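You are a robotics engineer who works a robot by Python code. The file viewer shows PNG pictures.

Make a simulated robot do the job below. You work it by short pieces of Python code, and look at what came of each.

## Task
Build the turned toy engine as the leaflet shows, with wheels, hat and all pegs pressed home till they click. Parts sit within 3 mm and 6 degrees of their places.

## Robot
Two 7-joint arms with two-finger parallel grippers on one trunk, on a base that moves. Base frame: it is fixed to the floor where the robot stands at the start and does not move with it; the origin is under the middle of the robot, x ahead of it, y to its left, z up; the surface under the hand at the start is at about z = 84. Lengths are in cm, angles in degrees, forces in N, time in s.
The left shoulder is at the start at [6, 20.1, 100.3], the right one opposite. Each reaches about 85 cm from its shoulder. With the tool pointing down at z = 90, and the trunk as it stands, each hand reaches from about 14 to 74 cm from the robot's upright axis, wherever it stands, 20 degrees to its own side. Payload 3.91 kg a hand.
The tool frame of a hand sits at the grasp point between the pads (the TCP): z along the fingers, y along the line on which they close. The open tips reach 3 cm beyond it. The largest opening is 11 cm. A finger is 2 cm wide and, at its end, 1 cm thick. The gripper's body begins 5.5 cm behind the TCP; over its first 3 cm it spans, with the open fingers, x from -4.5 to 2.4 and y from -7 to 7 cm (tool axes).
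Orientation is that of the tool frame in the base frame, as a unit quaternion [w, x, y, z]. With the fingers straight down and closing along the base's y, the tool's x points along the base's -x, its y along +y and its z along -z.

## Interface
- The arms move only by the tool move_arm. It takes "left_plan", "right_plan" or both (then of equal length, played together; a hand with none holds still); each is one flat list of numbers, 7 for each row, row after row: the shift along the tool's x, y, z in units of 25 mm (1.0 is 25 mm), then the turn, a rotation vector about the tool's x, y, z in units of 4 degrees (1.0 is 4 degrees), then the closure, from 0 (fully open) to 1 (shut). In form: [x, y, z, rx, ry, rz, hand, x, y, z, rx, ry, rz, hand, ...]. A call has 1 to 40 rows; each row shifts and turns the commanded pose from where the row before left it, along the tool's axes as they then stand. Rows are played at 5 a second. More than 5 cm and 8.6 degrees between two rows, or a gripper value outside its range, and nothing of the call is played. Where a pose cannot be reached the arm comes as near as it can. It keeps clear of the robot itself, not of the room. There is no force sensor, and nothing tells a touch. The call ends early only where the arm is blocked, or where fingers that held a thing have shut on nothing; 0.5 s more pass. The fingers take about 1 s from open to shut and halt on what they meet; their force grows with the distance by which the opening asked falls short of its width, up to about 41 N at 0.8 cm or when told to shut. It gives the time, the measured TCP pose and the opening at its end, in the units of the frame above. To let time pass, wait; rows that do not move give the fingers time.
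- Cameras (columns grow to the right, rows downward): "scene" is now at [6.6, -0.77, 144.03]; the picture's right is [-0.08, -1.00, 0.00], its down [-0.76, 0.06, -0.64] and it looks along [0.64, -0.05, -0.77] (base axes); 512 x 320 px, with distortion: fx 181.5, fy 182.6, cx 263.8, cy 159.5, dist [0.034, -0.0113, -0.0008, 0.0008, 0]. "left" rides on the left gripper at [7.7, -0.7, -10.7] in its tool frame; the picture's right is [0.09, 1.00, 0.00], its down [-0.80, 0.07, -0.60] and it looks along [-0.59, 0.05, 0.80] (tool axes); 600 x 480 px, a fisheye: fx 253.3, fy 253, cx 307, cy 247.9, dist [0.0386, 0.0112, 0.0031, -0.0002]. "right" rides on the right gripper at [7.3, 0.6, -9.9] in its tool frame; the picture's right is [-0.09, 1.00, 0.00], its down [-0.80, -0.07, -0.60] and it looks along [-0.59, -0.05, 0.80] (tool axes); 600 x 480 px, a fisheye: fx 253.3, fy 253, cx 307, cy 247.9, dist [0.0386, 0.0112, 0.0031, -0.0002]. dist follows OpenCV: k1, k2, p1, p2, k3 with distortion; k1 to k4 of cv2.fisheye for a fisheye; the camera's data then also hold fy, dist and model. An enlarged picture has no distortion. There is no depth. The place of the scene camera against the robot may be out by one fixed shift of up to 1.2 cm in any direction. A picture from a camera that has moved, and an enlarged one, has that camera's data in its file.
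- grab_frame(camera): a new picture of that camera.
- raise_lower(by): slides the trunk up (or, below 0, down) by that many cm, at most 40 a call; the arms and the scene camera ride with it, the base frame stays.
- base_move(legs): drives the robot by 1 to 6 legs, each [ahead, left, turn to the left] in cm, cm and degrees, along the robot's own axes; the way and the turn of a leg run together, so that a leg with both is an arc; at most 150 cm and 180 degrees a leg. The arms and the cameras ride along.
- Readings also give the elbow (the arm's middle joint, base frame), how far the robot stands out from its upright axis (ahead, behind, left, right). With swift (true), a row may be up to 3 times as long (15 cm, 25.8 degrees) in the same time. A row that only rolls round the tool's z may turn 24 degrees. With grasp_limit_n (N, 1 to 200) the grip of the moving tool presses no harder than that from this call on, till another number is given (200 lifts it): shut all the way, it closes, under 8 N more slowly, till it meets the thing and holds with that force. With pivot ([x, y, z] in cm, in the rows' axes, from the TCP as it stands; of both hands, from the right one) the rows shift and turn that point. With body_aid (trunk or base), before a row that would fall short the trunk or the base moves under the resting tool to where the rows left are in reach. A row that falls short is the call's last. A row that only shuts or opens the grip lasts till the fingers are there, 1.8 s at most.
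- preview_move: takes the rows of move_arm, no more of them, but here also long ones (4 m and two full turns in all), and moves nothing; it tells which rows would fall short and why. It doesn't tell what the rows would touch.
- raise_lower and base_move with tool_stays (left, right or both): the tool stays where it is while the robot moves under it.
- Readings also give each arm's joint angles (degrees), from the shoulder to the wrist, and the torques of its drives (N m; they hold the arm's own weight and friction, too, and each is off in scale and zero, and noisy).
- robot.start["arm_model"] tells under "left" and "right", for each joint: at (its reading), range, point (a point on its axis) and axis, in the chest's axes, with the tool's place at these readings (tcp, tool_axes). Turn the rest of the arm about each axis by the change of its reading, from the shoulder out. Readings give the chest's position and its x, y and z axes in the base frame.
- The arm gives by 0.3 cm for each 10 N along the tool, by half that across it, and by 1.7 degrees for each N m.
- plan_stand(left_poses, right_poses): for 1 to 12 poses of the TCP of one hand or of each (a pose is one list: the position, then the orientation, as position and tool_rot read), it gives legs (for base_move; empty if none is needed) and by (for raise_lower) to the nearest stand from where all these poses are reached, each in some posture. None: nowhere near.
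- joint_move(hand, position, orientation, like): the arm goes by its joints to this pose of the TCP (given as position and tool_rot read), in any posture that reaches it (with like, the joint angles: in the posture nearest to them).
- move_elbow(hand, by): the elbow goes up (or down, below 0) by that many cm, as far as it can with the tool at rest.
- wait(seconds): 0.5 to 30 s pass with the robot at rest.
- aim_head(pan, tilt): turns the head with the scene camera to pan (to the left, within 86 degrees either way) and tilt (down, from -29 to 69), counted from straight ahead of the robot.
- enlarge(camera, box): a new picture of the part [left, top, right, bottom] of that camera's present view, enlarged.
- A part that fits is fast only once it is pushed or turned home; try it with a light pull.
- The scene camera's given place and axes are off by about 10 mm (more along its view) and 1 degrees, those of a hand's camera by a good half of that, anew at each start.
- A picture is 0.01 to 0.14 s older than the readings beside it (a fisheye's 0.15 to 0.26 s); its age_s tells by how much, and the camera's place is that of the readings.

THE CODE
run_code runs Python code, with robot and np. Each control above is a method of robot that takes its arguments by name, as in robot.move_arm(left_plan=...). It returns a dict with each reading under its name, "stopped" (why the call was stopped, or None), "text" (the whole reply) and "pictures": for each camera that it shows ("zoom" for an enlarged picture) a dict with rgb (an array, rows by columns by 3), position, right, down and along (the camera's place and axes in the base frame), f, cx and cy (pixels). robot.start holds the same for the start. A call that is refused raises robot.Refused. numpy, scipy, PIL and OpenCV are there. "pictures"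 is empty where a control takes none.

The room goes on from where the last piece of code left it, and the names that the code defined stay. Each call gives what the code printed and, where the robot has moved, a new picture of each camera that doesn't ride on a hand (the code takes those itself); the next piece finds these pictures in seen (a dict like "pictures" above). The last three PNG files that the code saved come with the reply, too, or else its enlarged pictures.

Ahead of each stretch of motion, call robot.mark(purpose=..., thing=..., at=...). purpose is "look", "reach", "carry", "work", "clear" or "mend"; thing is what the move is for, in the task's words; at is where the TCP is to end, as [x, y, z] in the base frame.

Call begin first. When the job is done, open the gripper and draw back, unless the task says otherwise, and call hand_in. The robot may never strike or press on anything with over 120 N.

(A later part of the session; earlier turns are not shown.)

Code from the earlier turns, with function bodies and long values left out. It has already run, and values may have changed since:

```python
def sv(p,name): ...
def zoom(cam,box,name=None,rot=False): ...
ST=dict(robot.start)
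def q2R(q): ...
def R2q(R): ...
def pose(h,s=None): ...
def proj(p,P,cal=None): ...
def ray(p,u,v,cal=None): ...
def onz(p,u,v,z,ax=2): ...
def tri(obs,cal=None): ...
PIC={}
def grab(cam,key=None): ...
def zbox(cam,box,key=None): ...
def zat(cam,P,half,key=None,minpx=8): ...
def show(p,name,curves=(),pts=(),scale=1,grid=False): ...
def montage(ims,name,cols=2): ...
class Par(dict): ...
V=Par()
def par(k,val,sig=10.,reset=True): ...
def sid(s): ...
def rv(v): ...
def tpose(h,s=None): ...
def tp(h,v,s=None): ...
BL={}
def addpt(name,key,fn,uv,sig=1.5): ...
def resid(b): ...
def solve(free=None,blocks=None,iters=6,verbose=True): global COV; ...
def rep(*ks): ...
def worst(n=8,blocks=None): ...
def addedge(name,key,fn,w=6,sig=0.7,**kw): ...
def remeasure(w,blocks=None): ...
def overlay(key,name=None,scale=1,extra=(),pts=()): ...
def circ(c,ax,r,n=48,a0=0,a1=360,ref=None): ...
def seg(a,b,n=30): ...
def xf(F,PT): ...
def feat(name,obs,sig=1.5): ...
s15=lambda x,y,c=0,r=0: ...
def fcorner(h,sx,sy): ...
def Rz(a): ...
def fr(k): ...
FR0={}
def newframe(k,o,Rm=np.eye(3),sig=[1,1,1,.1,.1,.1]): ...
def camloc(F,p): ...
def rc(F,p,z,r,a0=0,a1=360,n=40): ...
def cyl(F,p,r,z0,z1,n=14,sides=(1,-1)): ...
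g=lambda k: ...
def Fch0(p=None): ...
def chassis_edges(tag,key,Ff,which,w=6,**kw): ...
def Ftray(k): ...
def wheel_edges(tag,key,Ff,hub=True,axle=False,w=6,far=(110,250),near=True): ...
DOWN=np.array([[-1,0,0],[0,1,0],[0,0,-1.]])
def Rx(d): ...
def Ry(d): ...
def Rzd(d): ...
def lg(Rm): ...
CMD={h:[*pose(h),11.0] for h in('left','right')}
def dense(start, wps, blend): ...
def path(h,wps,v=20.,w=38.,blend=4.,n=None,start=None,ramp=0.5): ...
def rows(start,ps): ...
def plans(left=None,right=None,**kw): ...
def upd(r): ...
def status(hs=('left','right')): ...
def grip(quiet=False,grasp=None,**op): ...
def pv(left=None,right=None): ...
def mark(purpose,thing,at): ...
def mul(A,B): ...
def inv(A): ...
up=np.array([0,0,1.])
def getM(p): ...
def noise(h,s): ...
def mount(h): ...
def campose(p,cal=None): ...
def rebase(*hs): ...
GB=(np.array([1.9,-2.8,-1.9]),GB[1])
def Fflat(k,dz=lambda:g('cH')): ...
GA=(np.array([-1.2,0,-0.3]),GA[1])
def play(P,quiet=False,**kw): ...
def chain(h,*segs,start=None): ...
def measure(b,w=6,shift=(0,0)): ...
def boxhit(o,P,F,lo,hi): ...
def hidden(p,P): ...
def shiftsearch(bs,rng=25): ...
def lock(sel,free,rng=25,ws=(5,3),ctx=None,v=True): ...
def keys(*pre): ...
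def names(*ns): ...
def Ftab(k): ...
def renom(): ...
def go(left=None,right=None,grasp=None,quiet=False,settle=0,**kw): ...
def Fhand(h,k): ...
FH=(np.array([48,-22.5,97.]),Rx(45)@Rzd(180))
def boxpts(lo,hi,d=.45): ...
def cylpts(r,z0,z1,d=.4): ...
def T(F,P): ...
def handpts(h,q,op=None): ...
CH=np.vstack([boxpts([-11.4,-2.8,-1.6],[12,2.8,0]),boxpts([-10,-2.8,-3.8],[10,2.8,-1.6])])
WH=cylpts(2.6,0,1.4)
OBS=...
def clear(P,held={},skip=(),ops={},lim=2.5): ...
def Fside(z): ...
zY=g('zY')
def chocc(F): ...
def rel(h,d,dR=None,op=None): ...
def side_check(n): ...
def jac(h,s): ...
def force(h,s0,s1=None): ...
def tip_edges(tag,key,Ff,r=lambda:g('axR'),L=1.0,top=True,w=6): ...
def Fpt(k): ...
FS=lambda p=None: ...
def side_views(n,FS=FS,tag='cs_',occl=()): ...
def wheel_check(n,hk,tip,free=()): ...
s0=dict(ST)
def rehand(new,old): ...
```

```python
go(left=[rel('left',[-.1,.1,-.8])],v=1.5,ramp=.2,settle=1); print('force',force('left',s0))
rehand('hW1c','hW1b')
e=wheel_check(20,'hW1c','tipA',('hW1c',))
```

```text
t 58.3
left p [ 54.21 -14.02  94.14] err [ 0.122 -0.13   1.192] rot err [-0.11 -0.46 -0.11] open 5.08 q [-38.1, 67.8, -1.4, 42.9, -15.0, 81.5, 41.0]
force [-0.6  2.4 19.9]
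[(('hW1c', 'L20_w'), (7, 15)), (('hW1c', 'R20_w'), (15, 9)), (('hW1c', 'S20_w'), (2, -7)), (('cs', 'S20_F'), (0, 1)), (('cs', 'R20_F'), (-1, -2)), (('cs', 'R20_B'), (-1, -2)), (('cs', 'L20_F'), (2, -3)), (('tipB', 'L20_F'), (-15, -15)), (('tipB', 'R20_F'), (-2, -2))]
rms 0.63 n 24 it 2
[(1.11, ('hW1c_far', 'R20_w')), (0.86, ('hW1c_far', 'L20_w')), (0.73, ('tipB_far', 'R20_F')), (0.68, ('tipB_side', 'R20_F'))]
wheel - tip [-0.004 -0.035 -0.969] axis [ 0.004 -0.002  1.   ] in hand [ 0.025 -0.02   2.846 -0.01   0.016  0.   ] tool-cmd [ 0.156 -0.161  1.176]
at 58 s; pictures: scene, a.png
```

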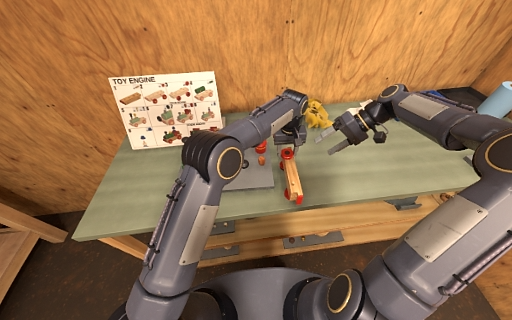

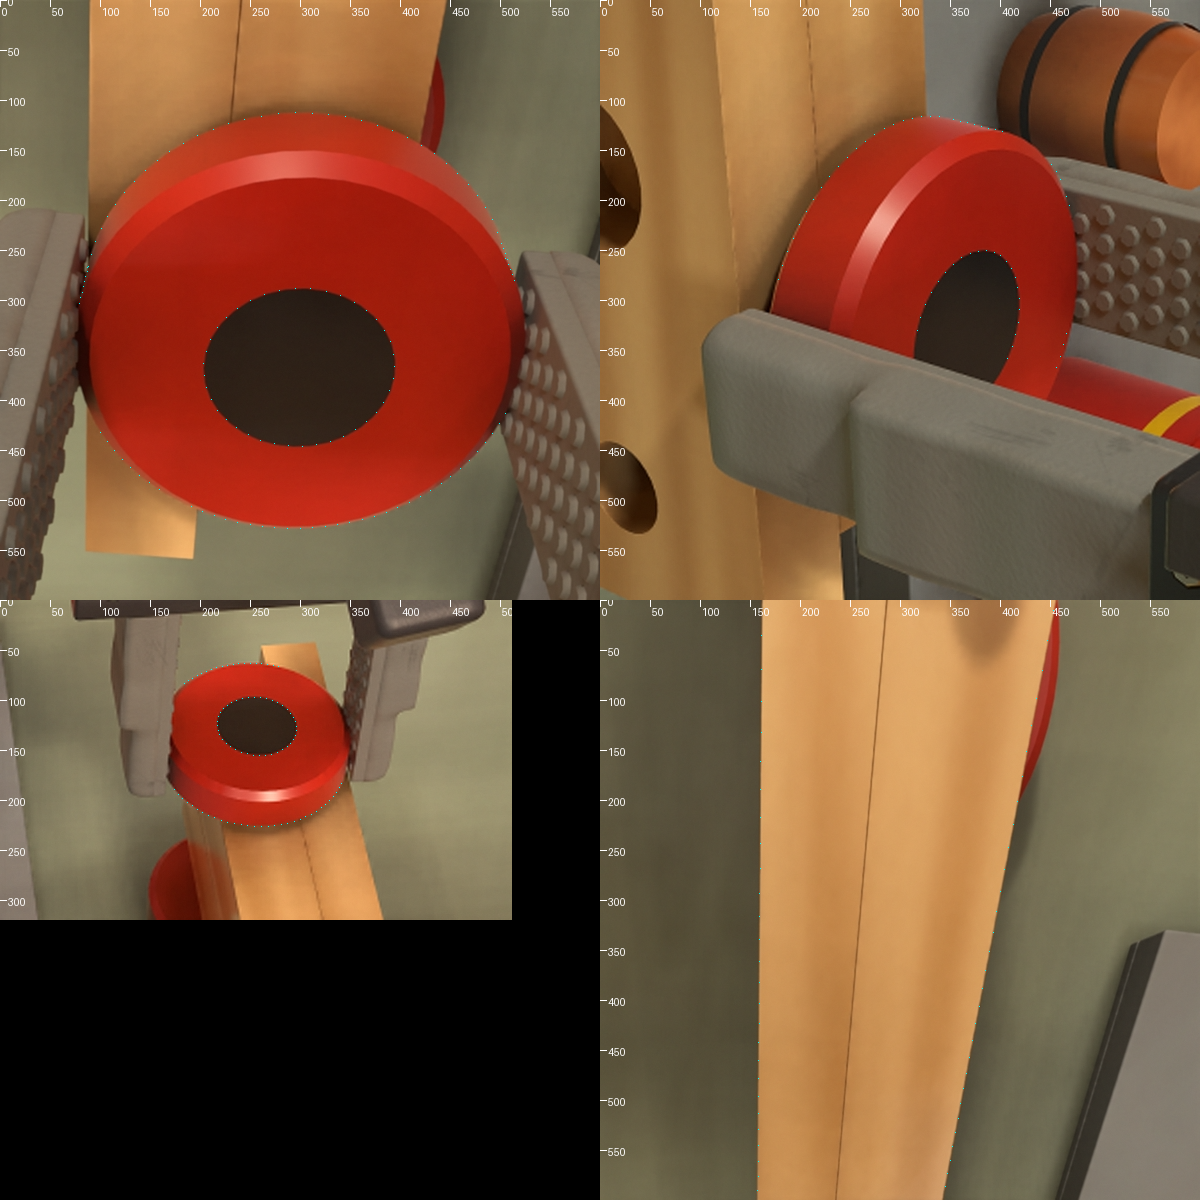

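```python
go(left=[rel('left',[.1,-.12,1.85])],v=2.5,ramp=.2,settle=1); print('force',force('left',s0))
def pull_check(n,hk,tip):
    Fw=mul(tpose('left'),fr(hk))
    for c in('left','right','scene'):
        k=f'{c[0].upper()}{n}_w'; zat(c,T(Fw,[0,0,.5]),3.6 if c!='scene' else 4.5,k); wheel_edges(hk+'_',k,Fhand('left',hk))
    ck=f'cs{n}'; newframe(ck,*fr('cs'),[.2,.2,.3,.03,.03,.02])
    side_views(n,lambda p=None:fr(ck),ck+'_',[(Fw,[-2.7,-2.7,0],[2.7,2.7,1.4])])
    renom(); lock(keys(f'L{n}',f'R{n}',f'S{n}'),names(ck),rng=22)
    for x in(6.8,-6.8): print('chassis at axle',x,'moved',T(fr(ck),[x,0,-2.57])-T(fr('cs'),[x,0,-2.57]))
    print('wheel - tip0',mul(tpose('left'),fr(hk))[0]-V[tip])
    montage([overlay(k) for k in(f'R{n}_F',f'R{n}_B',f'S{n}_F',f'S{n}_w')],'a.png')
pull_check(21,'hW1c','tipA')
```

```text
t 59.6
left p [ 54.23 -14.04  94.79] err [ 0.042 -0.03  -0.008] rot err [ 0.11 -0.46  0.  ] open 5.07 q [-38.3, 67.5, -1.4, 42.0, -14.9, 83.0, 41.0]
force [-0.4  1.  -1.8]
[(('hW1c', 'L21_w'), (1, 2)), (('hW1c', 'R21_w'), (-18, -11)), (('hW1c', 'S21_w'), (1, 1)), (('cs21', 'S21_F'), (2, 2)), (('cs21', 'R21_F'), (0, -5)), (('cs21', 'R21_B'), (13, 2))]
rms 0.83 n 24 it 2
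[(2.11, ('hW1c_side', 'L21_w')), (1.5, ('hW1c_far', 'L21_w')), (1.42, ('hW1c_hub', 'L21_w')), (0.93, ('hW1c_far', 'R21_w'))]
chassis at axle 6.8 moved [-0.025  0.069  0.042]
chassis at axle -6.8 moved [-0.034  0.013  0.591]
wheel - tip0 [-0.086 -0.034 -0.444]
at 60 s; pictures: scene, a.png
```

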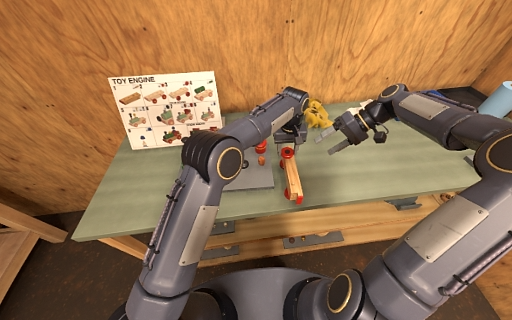

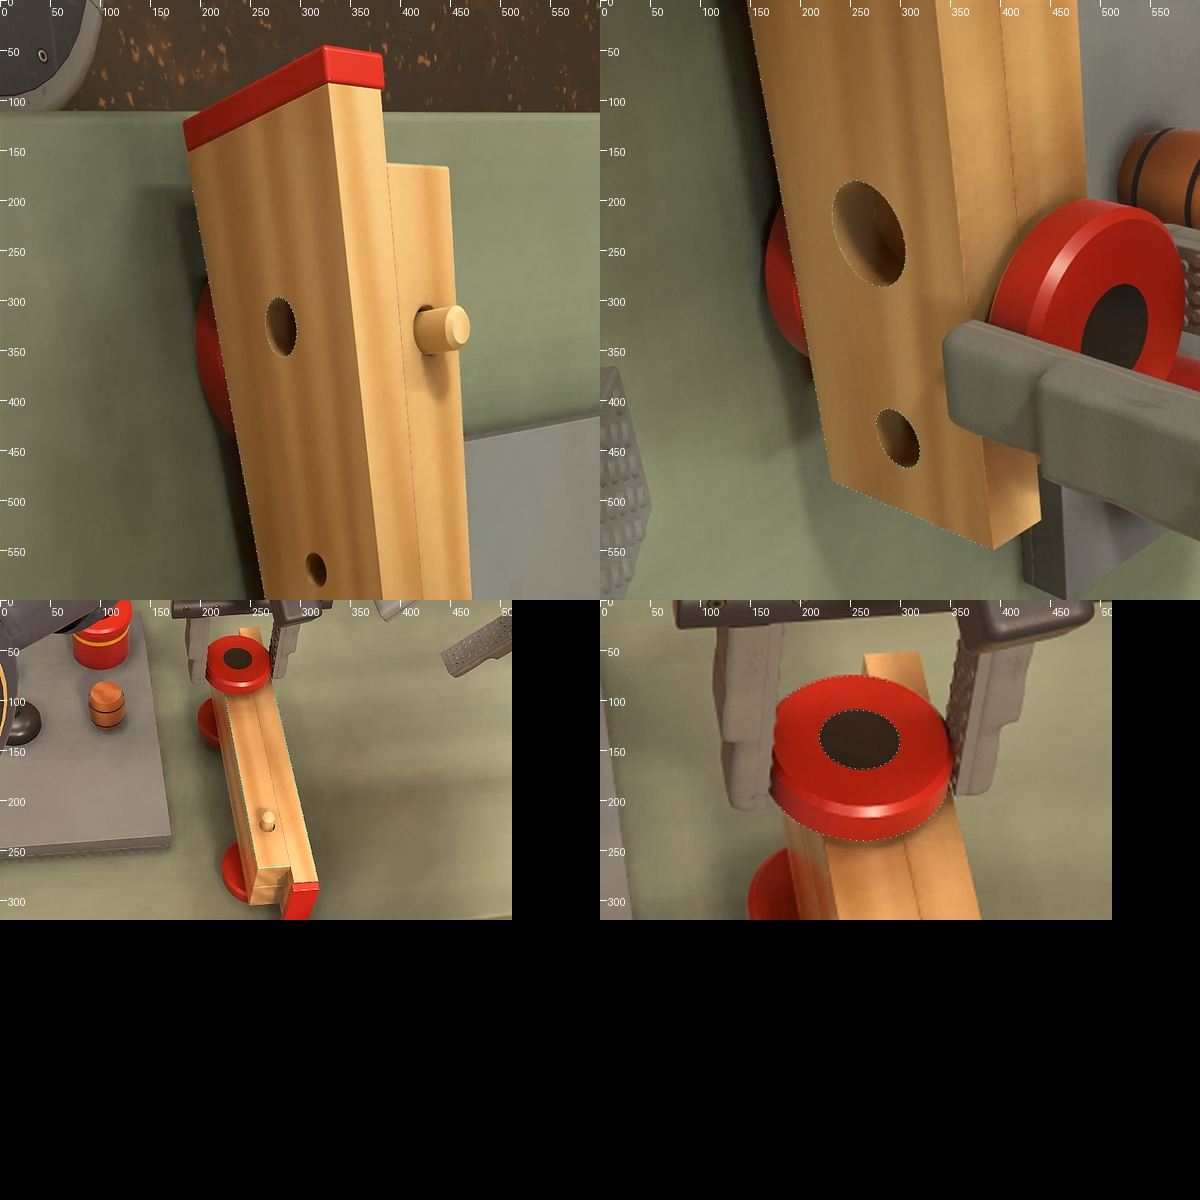

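```python
mark('clear','first loose wheel',CMD['left'][0]+3*up)
go(left=[rel('left',[0,0,-.62])],v=2.5,ramp=.2,quiet=True); grip(left=7.2,quiet=True)
g2=np.array([*V['w2'],zY+3.3]); OBS['wA']=WH+V['tipA']-.97*up
mark('reach','second loose wheel',g2)
P=plans(left=[rel('left',[0,0,4.5]),(g2+8.5*up,DOWN,7.2),(g2,DOWN,7.2)],blend=[2.2,4],v=20); o=clear(P)
assert min(v[0] for v in o.values())>.25
play({'left':P['left']+[P['left'][-1]]})
zat('left',[*V['w2'],86.5],3.6,'L22_w2'); wheel_edges('w2_','L22_w2',Ftray('w2'))
newframe('cs2',*fr('cs'),[.2,.2,.02,.005,.005,.02]); FS=lambda p=None:fr('cs2'); par('tipB2',V['tipB'],[.2,.2,.01]); par('wA',V['tipA']-.97*up,[.2,.2,.1])
zat('right',V['tipB']-.5*up,2,'R22_tB'); zat('scene',V['tipB']-.5*up,3,'S22_tB'); zat('right',V['wA']+.7*up,3.6,'R22_wA'); zat('scene',V['wA']+.7*up,4,'S22_wA')
for k in('R22_tB','S22_tB'): tip_edges('tipB_',k,Fpt('tipB2'))
for k in('R22_wA','S22_wA'): wheel_edges('wA_',k,Fpt('wA'))
side_views(22,FS); renom()
lock(keys('L22','R22','S22'),names('wA','tipB2','cs2'),rng=20); rep('wA','tipB','tipB2','cs','cs2'); print(tpose('left')[0]-g2, T(FS(),[6.8,-4,-g('aZ')]))
montage([overlay(k) for k in('L22_w2','R22_tB','R22_wA','S22_tB','S22_wA','S22_F')],'a.png',3)
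```

```text
rows 16 near: {('left', 'chassis'): (1.21, 0), ('left', 'wA'): (0.98, 0), ('left', 'right'): (2.43, 0), ('left', 'w2'): (1.0, 15), ('left', 'tray'): (0.34, 15), ('left', 'table'): (2.09, 15)}
t 65.5
left p [48.66 25.29 89.38] err [ 0.135 -0.048  0.149] rot err [ 0.11  0.   -0.11] open 7.19 q [-3.6, 30.9, -7.7, 95.2, -20.0, 54.6, 8.7]
[(('w2', 'L22_w2'), (2, 3)), (('tipB', 'R22_tB'), (-10, 16)), (('tipB', 'S22_tB'), (-1, 4)), (('wA', 'R22_wA'), (-5, 3)), (('wA', 'S22_wA'), (-1, -2)), (('cs', 'S22_F'), (1, 1)), (('cs', 'R22_F'), (-3, 4)), (('cs', 'R22_B'), (-1, 0))]
rms 0.76 n 30 it 3
[(1.44, ('tipB_far', 'R22_tB')), (0.87, ('wA_far', 'R22_wA')), (0.86, ('tipB_side', 'S22_tB')), (0.84, ('tipB_far', 'S22_tB'))]
wA [ 54.331 -14.068  91.291] +- [0.039 0.039 0.018]
tipB [ 40.645 -14.006  92.241] +- None
tipB2 [ 40.776 -14.062  92.24 ] +- [0.037 0.038 0.009]
cs [ 47.462 -16.677  88.282   0.001   0.003   0.002] +- None
cs2 [ 47.534 -16.673  88.262  -0.001  -0.005   0.001] +- [0.038 0.038 0.012 0.002 0.001 0.001]
[ 0.168 -0.062  0.015] [ 40.729 -14.099  92.255]
at 66 s; pictures: scene, a.png
```

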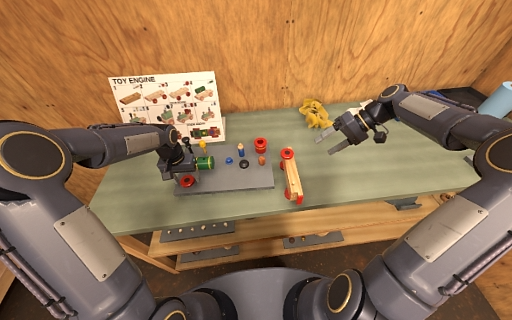

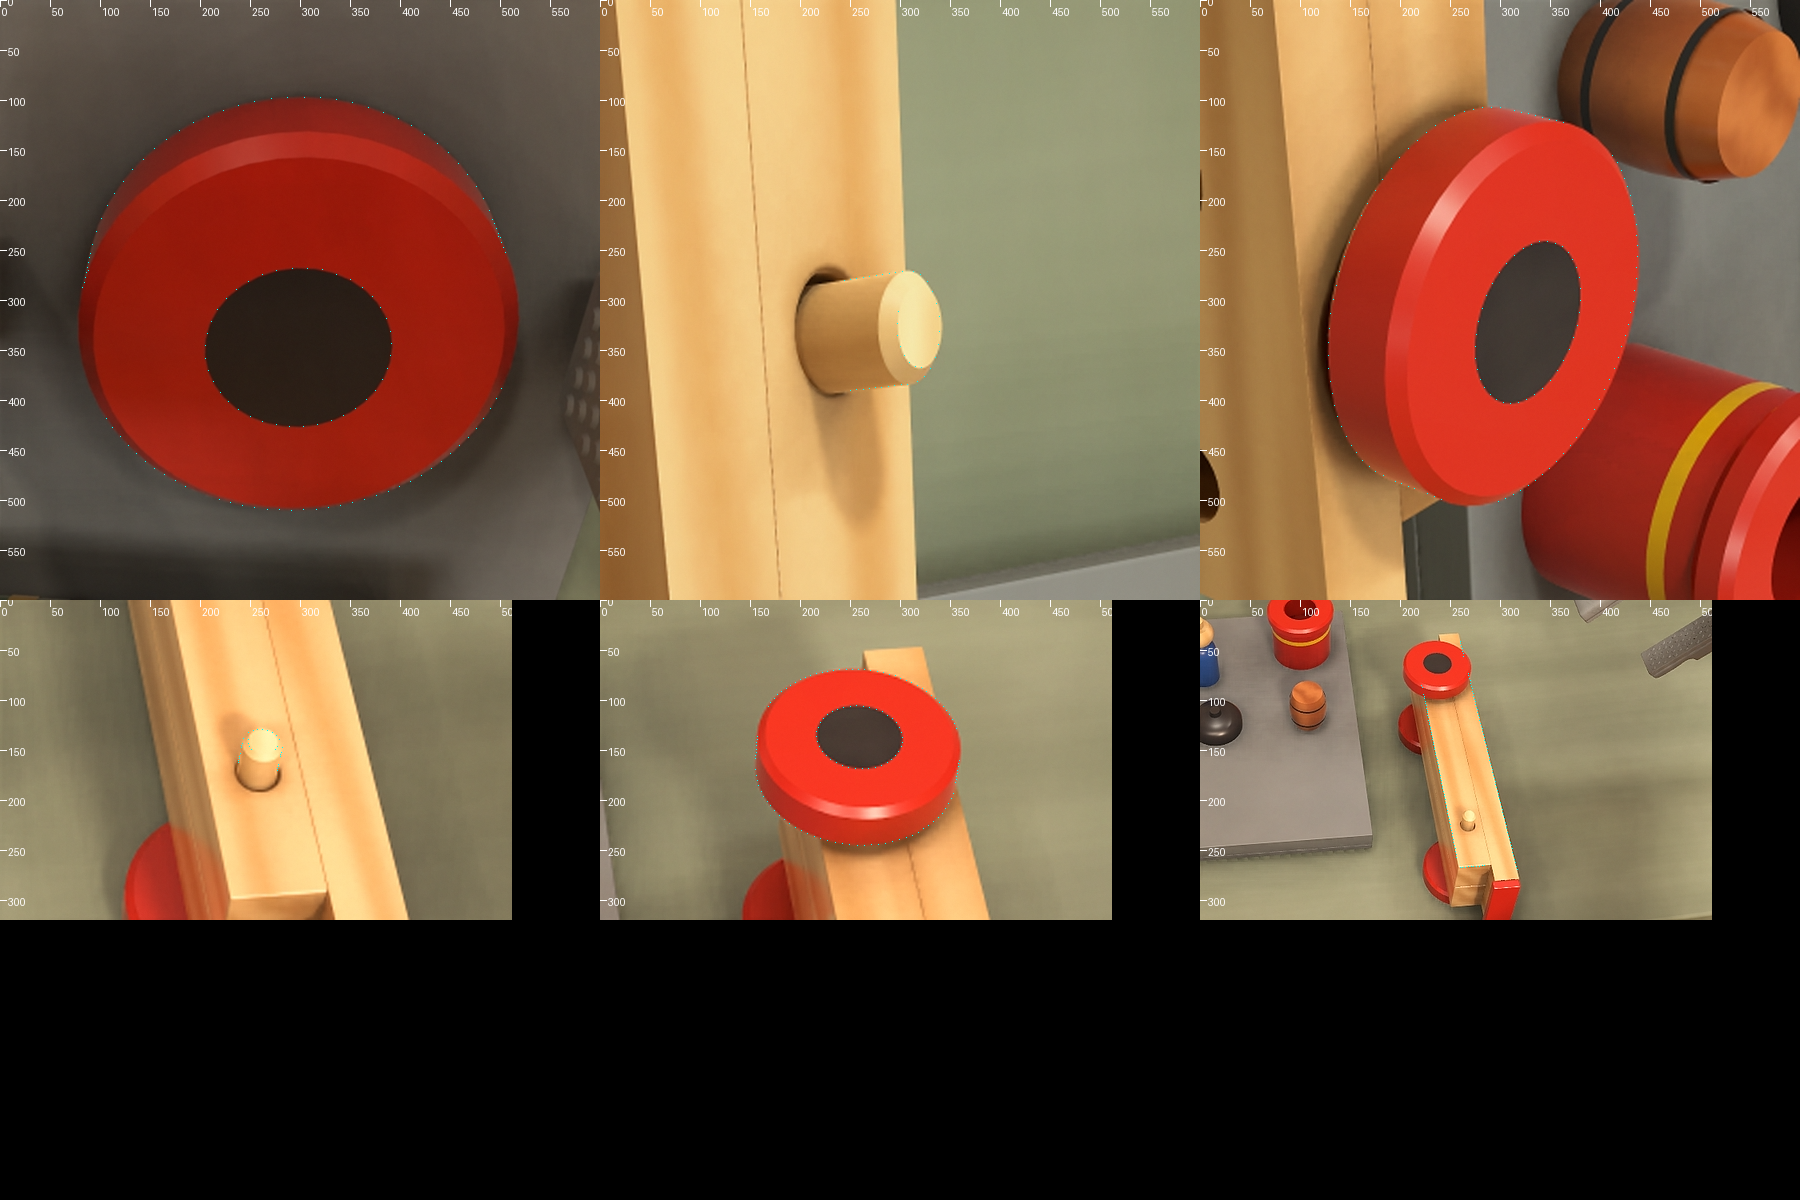

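```python
newframe('hW2',*mul(inv(tpose('left')),Ftray('w2')()),[.08,.08,.05,.015,.015,1e-6])
grip(left=0,quiet=True); assert 4.8<ST['left_opening']<5.4
hov=V['tipB2']+[.165,0,3.32+.55]; OBS.pop('w2')
P=plans(left=[(g2+6*up,DOWN,0),(hov+[0,6,1.6],DOWN,0),(hov+1.4*up,DOWN,0),(hov,DOWN,0)],blend=[4,3,3],v=19); o=clear(P,{'left':(fr('hW2'),WH)})
assert min(v[0] for v in o.values())>.25
mark('carry','second loose wheel',hov); play({'left':P['left']+[P['left'][-1]]*2})
def wheel_check(n,hk,tip,free=()):
    Fw=mul(tpose('left'),fr(hk))
    for c in('left','right','scene'):
        k=f'{c[0].upper()}{n}_w'; zat(c,T(Fw,[0,0,.5]),3.6 if c!='scene' else 4.5,k); wheel_edges(hk+'_',k,Fhand('left',hk))
    oc=[(Fw,[-2.7,-2.7,0],[2.7,2.7,1.4])]
    side_views(n,FS,occl=oc)
    zat('left',T(FS(),[10,-2.8,-1.9]),3,f'L{n}_F'); PIC[f'L{n}_F']['occl']=oc
    chassis_edges('cs_',f'L{n}_F',FS,'tR bR wFR')
    renom(); lock(keys(f'L{n}',f'R{n}',f'S{n}'),names(*free),rng=18)
    Fw=mul(tpose('left'),fr(hk)); print('wheel - tip',Fw[0]-V[tip],'axis',Fw[1][:,2],'in hand',V[hk],'tool-cmd',tpose('left')[0]-CMD['left'][0])
    montage([overlay(k) for k in(f'L{n}_w',f'R{n}_w',f'S{n}_w',f'L{n}_F')],'a.png')
    return Fw[0]-V[tip]
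e=wheel_check(23,'hW2','tipB2',('hW2',))
```

```text
rows 15 near: {('left', 'tray'): (1.06, 0), ('left_held', 'tray'): (0.83, 0), ('left', 'axB'): (2.26, 14), ('left_held', 'axB'): (0.7, 14), ('left_held', 'chassis'): (1.76, 14), ('left', 'chassis'): (1.97, 14)}
t 70.8
left p [ 40.91 -14.02  96.41] err [-0.031  0.042  0.3  ] rot err [ 0.    0.   -0.11] open 5.06 q [-46.0, 49.7, 2.4, 75.5, -16.1, 70.6, 55.2]
[(('hW2', 'L23_w'), (-6, 2)), (('hW2', 'R23_w'), (-11, 3)), (('hW2', 'S23_w'), (7, 1)), (('cs', 'S23_F'), (0, 1)), (('cs', 'R23_F'), (2, -3)), (('cs', 'R23_B'), (2, 0)), (('cs', 'L23_F'), (15, 2))]
rms 0.6 n 24 it 3
[(1.27, ('hW2_side', 'L23_w')), (0.7, ('cs_wFR', 'S23_F')), (0.51, ('hW2_far', 'L23_w')), (0.47, ('hW2_far', 'S23_w'))]
wheel - tip [ 0.011 -0.146  0.787] axis [0.001 0.013 1.   ] in hand [ 0.145 -0.032  3.295  0.01   0.002  0.   ] tool-cmd [-0.012 -0.114  0.211]
at 71 s; pictures: scene, a.png
```

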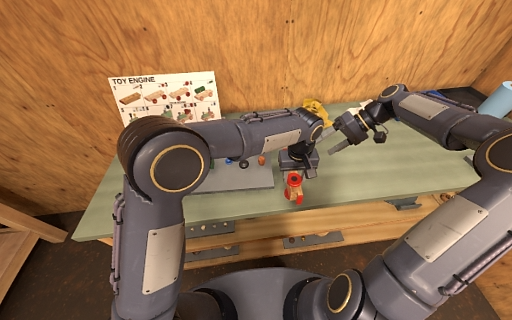

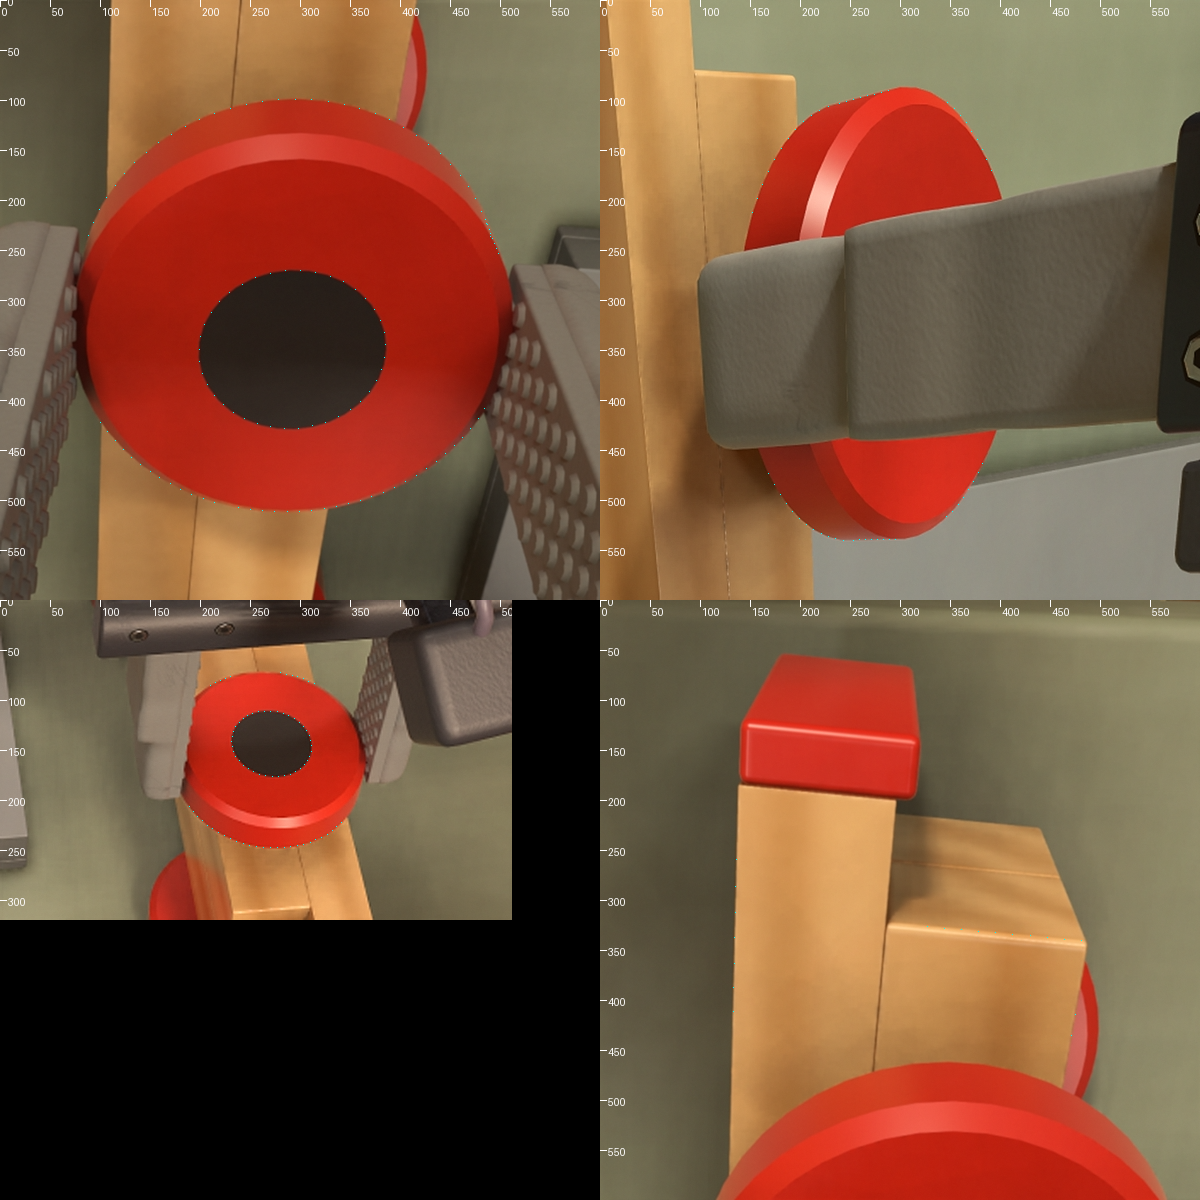

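```python
s0=dict(ST); mark('work','second loose wheel',V['tipB2']+[0,0,2.3])
go(left=[rel('left',[-.04,.08,-.3]),rel('left',[-.06,.08,-2.7])],v=1.8,ramp=.2,blend=.2,settle=1); print('force',force('left',s0))
rehand('hW2b','hW2'); e=wheel_check(24,'hW2b','tipB2',('hW2b',))
```

```text
t 72.9
left p [ 40.84 -14.07  94.42] err [-0.041 -0.088  1.01 ] rot err [-0.23 -0.23  0.  ] open 5.07 q [-45.5, 50.7, 2.0, 77.5, -16.4, 67.2, 55.4]
force [-1.8  1.2 20.2]
[(('hW2b', 'L24_w'), (0, 4)), (('hW2b', 'R24_w'), (8, 4)), (('hW2b', 'S24_w'), (-2, -4)), (('cs', 'S24_F'), (7, 1)), (('cs', 'R24_F'), (1, -2)), (('cs', 'R24_B'), (1, 0)), (('cs', 'L24_F'), (0, -8))]
rms 0.64 n 24 it 3
[(0.97, ('hW2b_side', 'L24_w')), (0.93, ('cs_wFR', 'S24_F')), (0.61, ('hW2b_far', 'L24_w')), (0.52, ('hW2b_far', 'S24_w'))]
wheel - tip [ 0.007 -0.03  -0.971] axis [0.005 0.01  1.   ] in hand [ 0.159 -0.029  3.161  0.002  0.009  0.   ] tool-cmd [ 0.049 -0.065  1.021]
at 73 s; pictures: scene, a.png
```

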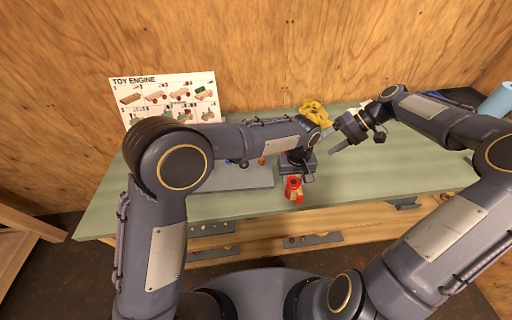

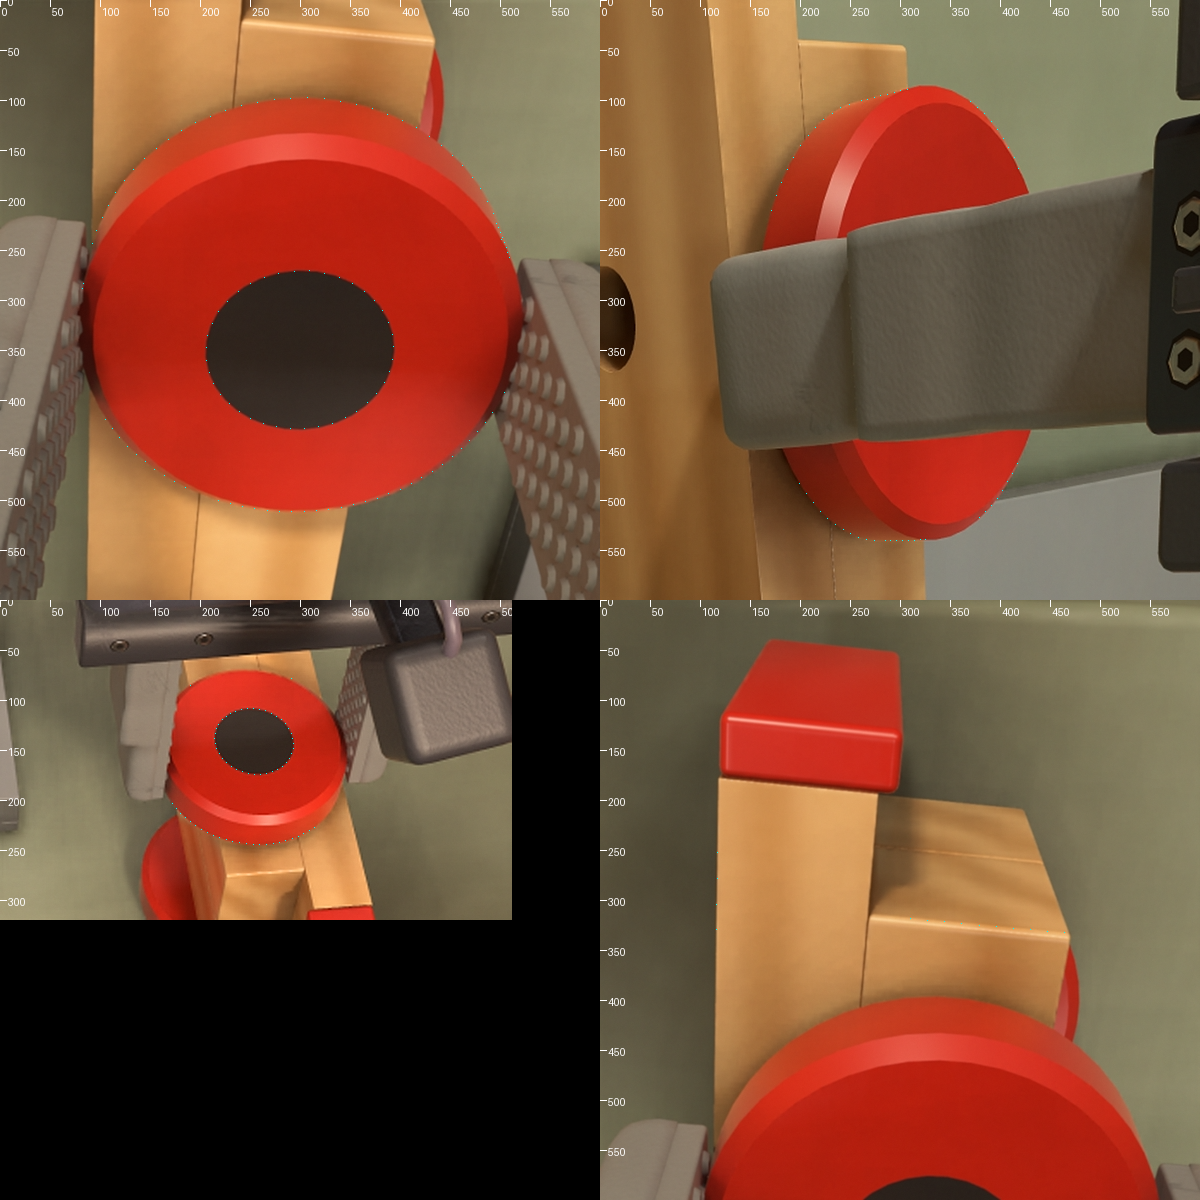

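```python
go(left=[rel('left',[.03,-.05,1.45])],v=2.5,ramp=.2,settle=1); print('force',force('left',s0))
V['cs']=V['cs2'].copy(); FR0['cs_old']=FR0['cs']; FR0['cs']=FR0['cs2']
for k in [k for k in BL if any(k[1][1:].startswith(f'{n}_') for n in range(14,22)) and not k[0].startswith('w1_')]: BL.pop(k)
pull_check(25,'hW2b','tipB2')
```

```text
t 74.1
left p [ 40.9  -14.01  94.93] err [-0.011  0.022  0.07 ] rot err [0.11 0.11 0.  ] open 5.06 q [-45.6, 50.4, 2.1, 76.8, -16.2, 68.7, 55.2]
force [-0.   0.9 -2.5]
[(('hW2b', 'L25_w'), (1, 1)), (('hW2b', 'R25_w'), (-5, 7)), (('hW2b', 'S25_w'), (-2, -2)), (('cs25', 'S25_F'), (0, -10)), (('cs25', 'R25_F'), (12, 1)), (('cs25', 'R25_B'), (3, 3))]
rms 0.87 n 24 it 1
[(2.32, ('hW2b_hub', 'L25_w')), (1.55, ('cs25_wFR', 'S25_F')), (1.2, ('hW2b_side', 'L25_w')), (1.1, ('hW2b_far', 'S25_w'))]
chassis at axle 6.8 moved [0.035 0.116 0.456]
chassis at axle -6.8 moved [0.031 0.017 0.125]
wheel - tip0 [ 0.003  0.105 -0.593]
at 74 s; pictures: scene, a.png
```

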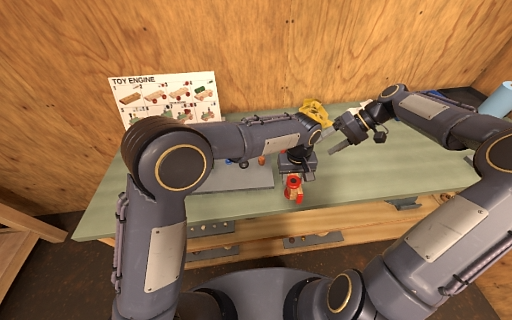

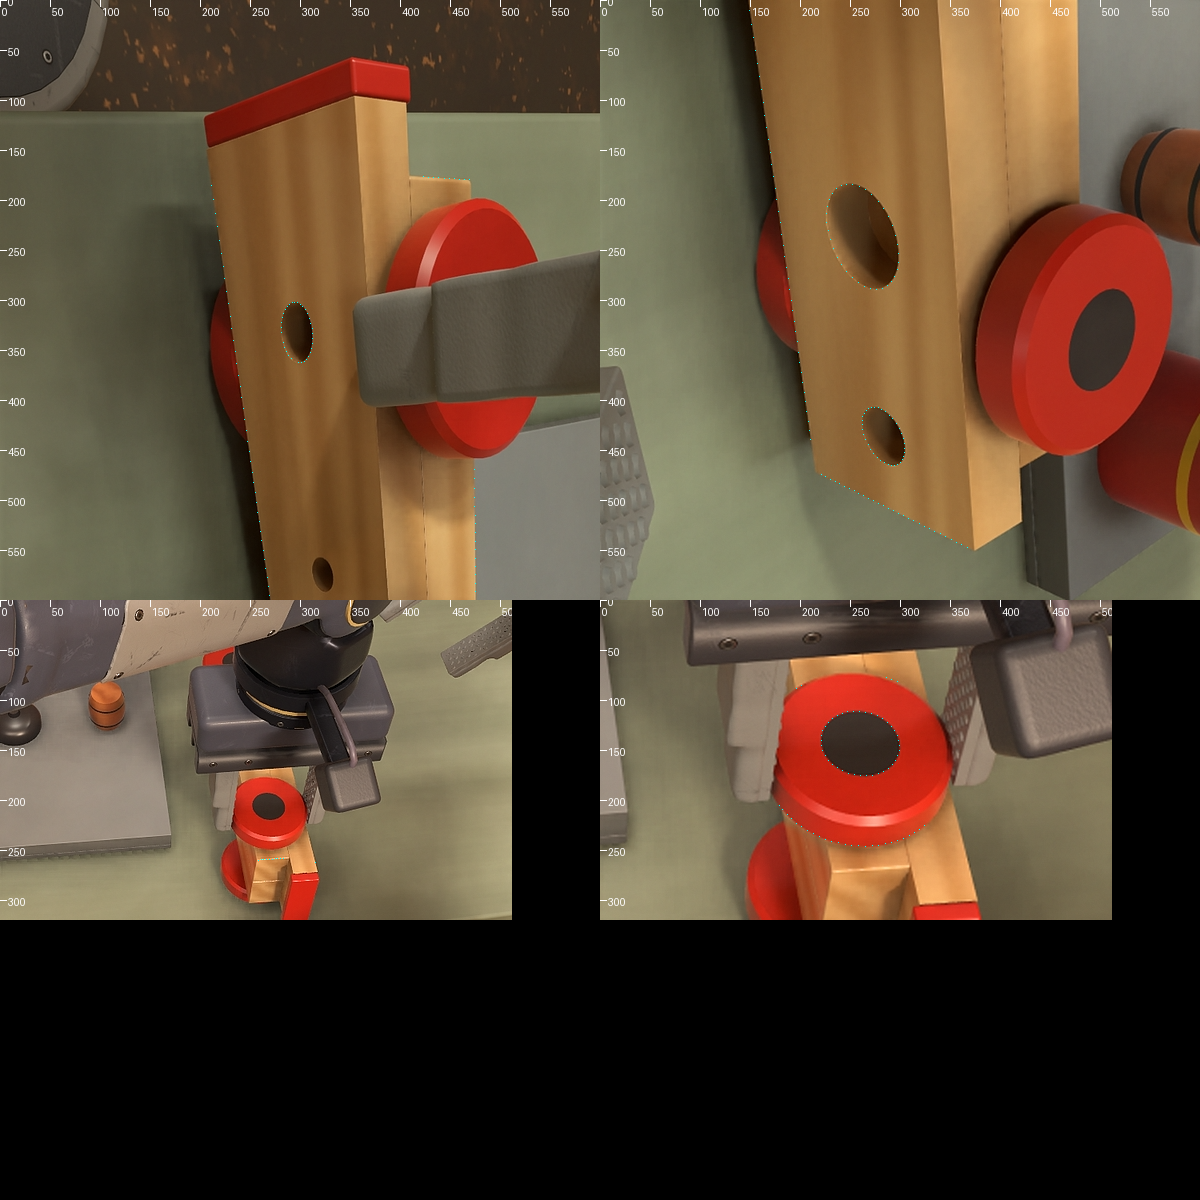

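```python
mark('clear','second loose wheel',CMD['left'][0]-.45*up)
go(left=[rel('left',[0,0,-.47])],v=2.5,ramp=.2,quiet=True); grip(left=7.4,quiet=True)
B2=mul(FS(),GB); OBS['wB']=WH+V['tipB2']-.97*up
P=plans(left=[((CMD['left'][0]+B2[0])/2+[.5,.3,0],DOWN,7.4),(*B2,7.4)],v=9,blend=2); o=clear(P)
assert min(v[0] for v in o.values())>.5
mark('reach','chassis',B2[0]); play({'left':P['left']+[P['left'][-1]]})
newframe('cs3',*fr('cs2'),[.2,.2,.02,.005,.005,.02]); FS=lambda p=None:fr('cs3')
oc=[((V['tipB2']-.97*up,np.eye(3)),[-2.7,-2.7,0],[2.7,2.7,1.4]),((V['wA'],np.eye(3)),[-2.7,-2.7,0],[2.7,2.7,1.4])]
side_views(26,FS,occl=oc); zat('left',T(FS(),[4,-2.8,-1.9]),5,'L26_F'); PIC['L26_F']['occl']=oc; chassis_edges('cs_','L26_F',FS,'tR bR')
renom(); lock(keys('L26','R26','S26'),names('cs3'),rng=15)
G=mul(inv(FS()),tpose('left')); print(G[0],np.degrees(lg(G[1]@GB[1].T)))
montage([overlay(k) for k in('L26_F','R26_F')],'a.png')
```

```text
rows 6 near: {('left', 'chassis'): (1.08, 0), ('left', 'wB'): (1.08, 0), ('left', 'right'): (1.3, 5), ('left', 'tray'): (2.4, 5)}
t 77.1
left p [ 45.54 -14.74  91.11] err [-0.09   0.029  0.053] rot err [ 0.15  0.01 -0.21] open 7.4 q [-42.2, 58.6, 1.2, 68.4, -16.9, 67.8, 51.3]
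[(('cs', 'S26_F'), (-2, -5)), (('cs', 'R26_F'), (4, -8)), (('cs', 'R26_B'), (1, -4)), (('cs', 'L26_F'), (3, 2))]
rms 0.46 n 24 it 2
[(0.52, ('cs_wFR', 'S26_F')), (0.27, ('cs_h1', 'R26_F')), (0.23, ('cs_h3', 'R26_B')), (0.15, ('cs_bR', 'L26_F'))]
[ 1.788 -2.888 -1.851] [-0.21  -0.301 -0.148]
at 77 s; pictures: scene, a.png
```

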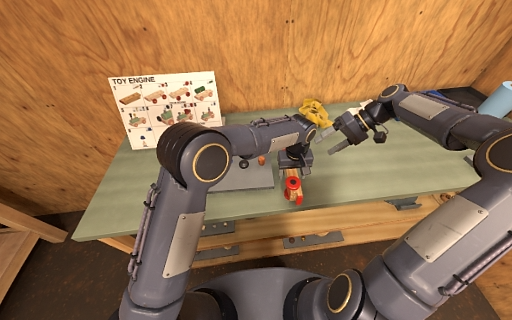

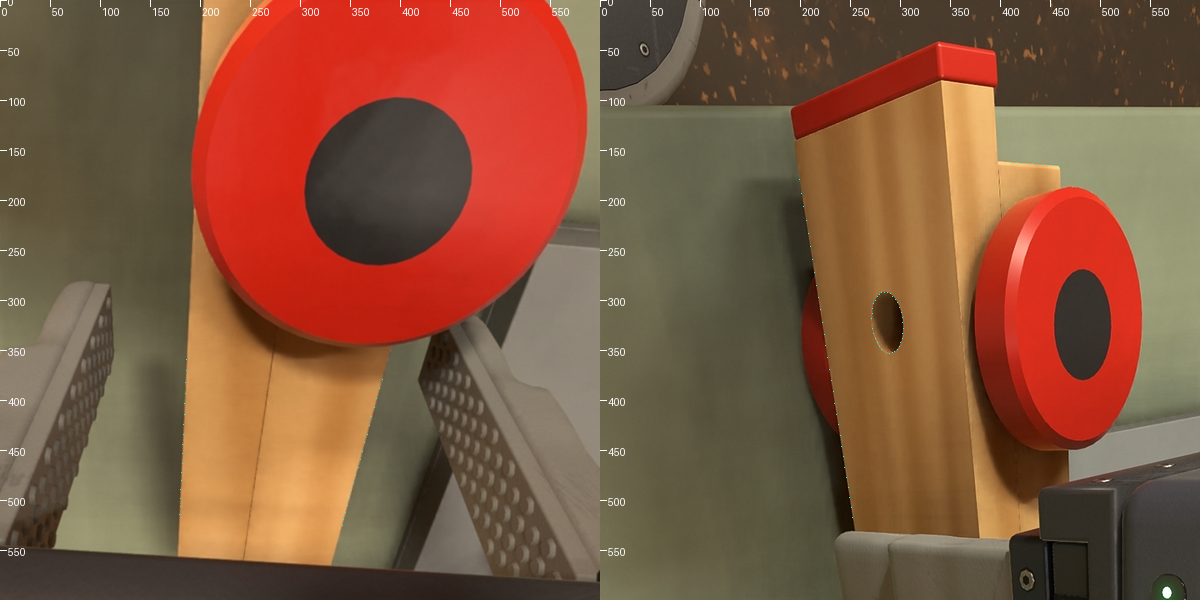

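```python
grip(left=0,quiet=True); assert 3.5<ST['left_opening']<4.0
GB2=(np.array([G[0][0],G[0][1],-1.9]),GB[1]); newframe('hB2',*inv(GB2),[.1,.05,.1,.01,.01,.01])
CHW=np.vstack([CH]+[T((np.array([x,s*2.9,-2.575]),Rx(-90*s)),WH) for x in(6.8,-6.8) for s in(1,-1)])
for k in('chassis','wA','wB','axA','axB'): OBS.pop(k)
BH=mul(FH,GB2); GA=(np.array([-1.3,0,-.3]),GA[1]); AH=mul(FH,GA)
Pl=path('left',[(CMD['left'][0]+3.5*up,Rx(-4)@DOWN,0),(*BH,0)],v=9,w=28,blend=1.7)
Pr=[CMD['right']]*(len(Pl)-2)+path('right',[(*AH,8.0)],v=8)
o=clear({'left':Pl,'right':Pr},{'left':(fr('hB2'),CHW)}); assert min(v[0] for k,v in o.items() if k[1]!='table')>.55
mark('carry','chassis (hand to hand, to stand it on its wheels)',BH[0])
play({'left':Pl,'right':Pr+[Pr[-1]]})
FB2=Fhand('left','hB2'); F=FB2({'st':ST})
def whocc(F): return [(F,[x-2.7,min(s*2.85,s*4.5),-5.3],[x+2.7,max(s*2.85,s*4.5),.1]) for x in(6.8,-6.8) for s in(1,-1)]
zat('right',T(F,[7,0,0]),5,'R27_F'); zat('right',T(F,[1,0,0]),5,'R27_B'); zat('left',T(F,[3,-2.8,-1.9]),5,'L27_F'); zat('scene',T(F,[3,0,-1.5]),9,'S27_F')
for k in('R27_F','R27_B','L27_F','S27_F'): PIC[k]['occl']=whocc(F)
chassis_edges('hB_','R27_F',FB2,'h1 tR tL'); chassis_edges('hB_','R27_B',FB2,'h2 tR tL'); chassis_edges('hB_','L27_F',FB2,'tR bR')
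renom(); lock(keys('L27','R27','S27'),names('hB2'),rng=25)
G=mul(inv(FB2({'st':ST})),tpose('right')); print(G[0],np.degrees(lg(G[1]@GA[1].T)))
montage([overlay(k) for k in('R27_F','R27_B','L27_F','S27_F')],'a.png')
```

```text
rows 17 near: {('left', 'right'): (1.02, 12), ('left_held', 'table'): (0.12, 0), ('left_held', 'right'): (1.12, 13)}
t 82.0
left p [ 46.19 -19.25  97.65] err [-0.022 -0.136 -0.049] rot err [ 0.23 -0.15 -0.06] open 3.78 q [-18.2, 49.6, 25.7, 83.6, 2.3, 35.6, 31.2]
right p [ 49.21 -21.93  96.71] err [-0.09   0.358 -0.078] rot err [-0.08  0.42  0.18] open 8.0 q [32.2, 31.1, 25.2, 86.3, 12.5, 70.0, -14.6]
[(('hB', 'R27_F'), (11, -6)), (('hB', 'R27_B'), (13, -10)), (('hB', 'L27_F'), (-1, 1))]
rms 0.49 n 18 it 1
[(0.5, ('hB_tR', 'L27_F')), (0.28, ('hB_bR', 'L27_F')), (0.27, ('hB_tL', 'R27_B')), (0.18, ('hB_tL', 'R27_F'))]
[-1.289 -0.101 -0.534] [ 0.256 -0.304 -0.188]
at 82 s; pictures: scene, a.png
```

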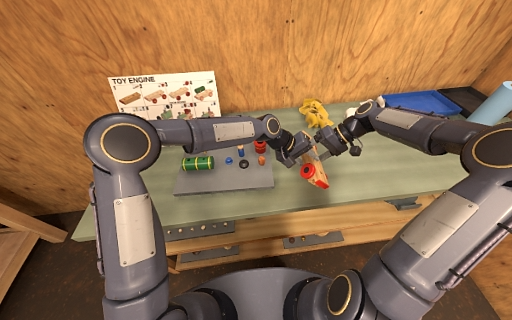

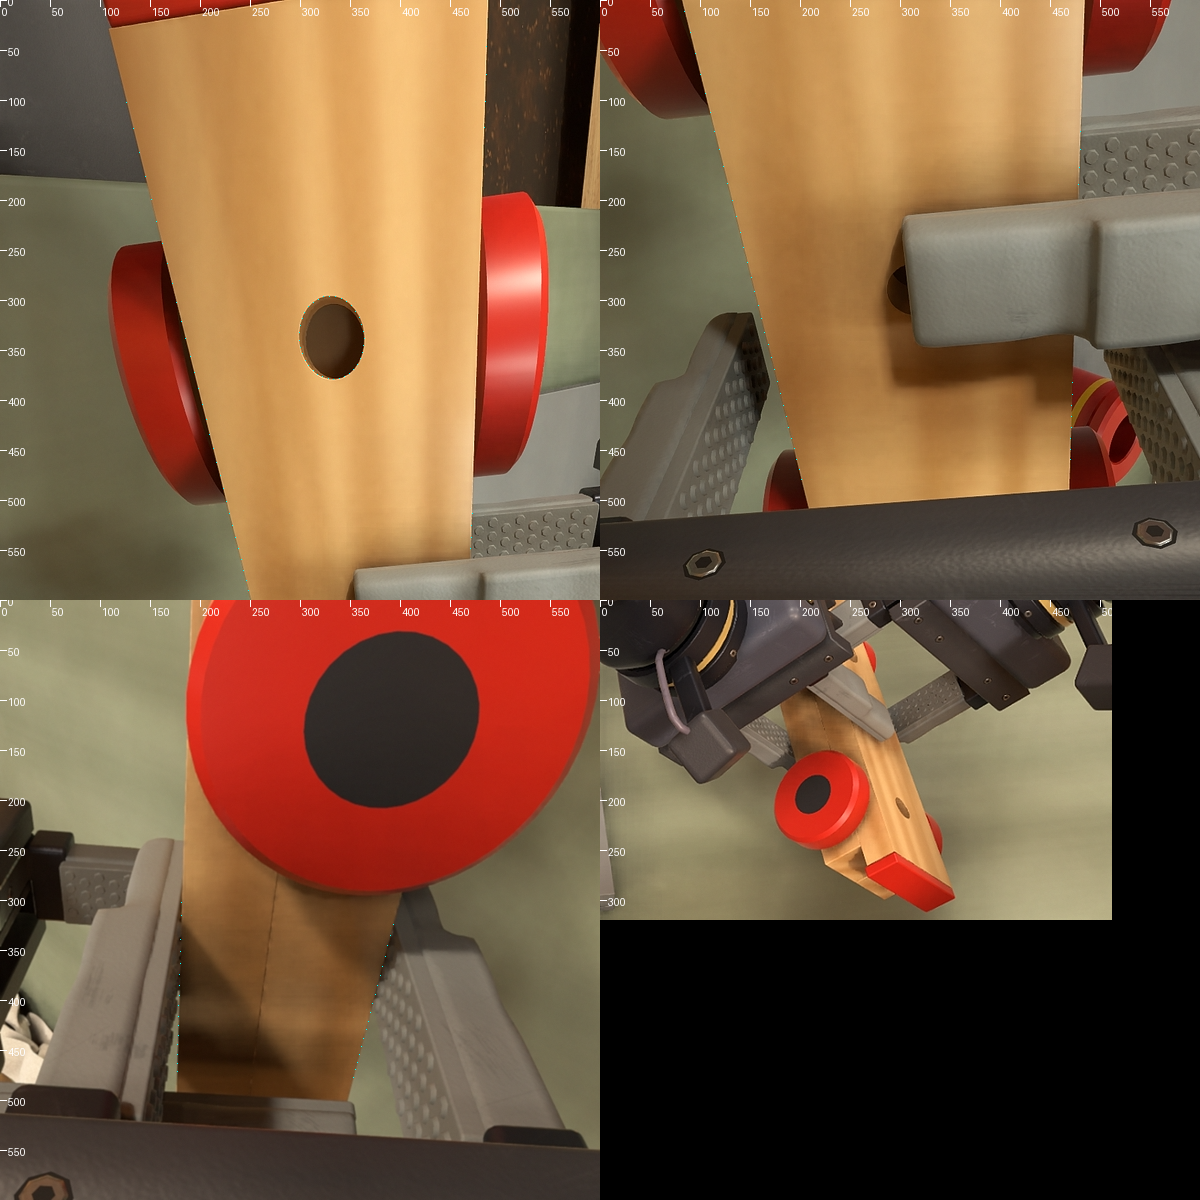

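```python
zat('scene',[56,22.5,88],5,'S27_bo'); zat('scene',[63.5,23.3,90.5],5.5,'S27_cd'); zat('scene',[59,0,88],6.5,'S27_rest'); zat('scene',[58,7,88],5,'S27_hat')
h1,e1=tri([(PIC['L8_boiler'],367,385),(PIC['S27_bo'],*proj(PIC['S27_bo'],np.array([56,25.3,90.3])))]); 
h2,e2=tri([(PIC['L8_boiler'],138,359),(PIC['L0_tm'],517,459),(PIC['S0_tl'],*s15(1163,84,1,0))]); h1=onz(PIC['L8_boiler'],367,385,h2[2]); print(h1,h2,e2,np.linalg.norm(h1-h2))
d=(h1-h2)/np.linalg.norm(h1-h2); c=h2-d*V['hX'][1]
par('bo0',[c[0],c[1],np.arctan2(d[1],d[0])],[.5,.5,.05])
for k,v in dict(boR=2.4,boZ=h2[2]-zY-2.38,boF=9.8,boB=-1.3,boW=.2).items(): par(k,v,.5)
par('boH',[.63,.48],.2); par('boX',[8.9,4.4,-.3],.5)
Fbo0=lambda p=None:(np.array([V['bo0'][0],V['bo0'][1],g('zY')]),Rz(V['bo0'][2]))
XZ=np.array([[0,0,1.],[0,1,0],[-1,0,0]])
def Faxis(F): return mul(F,([0,0,g('boZ')],XZ))
def bohole(i):
    P,Tn=circ([V['hX'][i],0,0],[0,0,1],V['boH'][i],30); P[:,2]=g('boZ')+np.sqrt(g('boR')**2-P[:,1]**2); Tn[:,2]=-P[:,1]*Tn[:,1]/g('boR'); return P,Tn
def boiler_edges(tag,key,Ff,which='h1 h2 side b0 b1 b2',w=6,**kw):
    for e in which.split():
        if e[0]=='h': addedge(tag+e,key,lambda p,i=int(e[1])-1:xf(Ff(p),bohole(i)),w,thr=4,**kw)
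        elif e=='side': addedge(tag+e,key,lambda p:cyl(Faxis(Ff(p)),p,g('boR'),g('boB')+.2,g('boF')-.2,30),w,**kw)
        elif e[0]=='b':
            for s in(1,-1): addedge(tag+e+str(s),key,lambda p,i=int(e[1]),s=s:rc(Faxis(Ff(p)),p,V['boX'][i]+s*g('boW'),g('boR')+.01,-65,65,20),w,**kw)
        elif e in'FB': addedge(tag+e,key,lambda p,e=e:rc(Faxis(Ff(p)),p,g('bo'+e),g('boR'),-70,70,20),w,**kw)
def bocurves(F,p): return [xf(F,bohole(i))[0] for i in(0,1)]+[cyl(Faxis(F),p,g('boR'),g('boB'),g('boF'),80)[0]]+[rc(Faxis(F),p,x,g('boR'),-80,80,50)[0] for x in[g('boF'),g('boB'),*V['boX']]]
montage([show(PIC[k],None,curves=bocurves(Fbo0(),PIC[k]),grid=True) for k in('L8_boiler','L1_boiler','S27_bo','R0_tm')],'a.png')
montage([show(PIC[k],None,scale=1.5,grid=True) for k in('S27_cd','S27_rest','S27_hat')],'b.png')
```

```text
[55.699 24.809 90.741] [55.689 19.01  90.741] [0.015 0.032 0.022] 5.79889371059211
at 82 s; pictures: a.png, b.png
```

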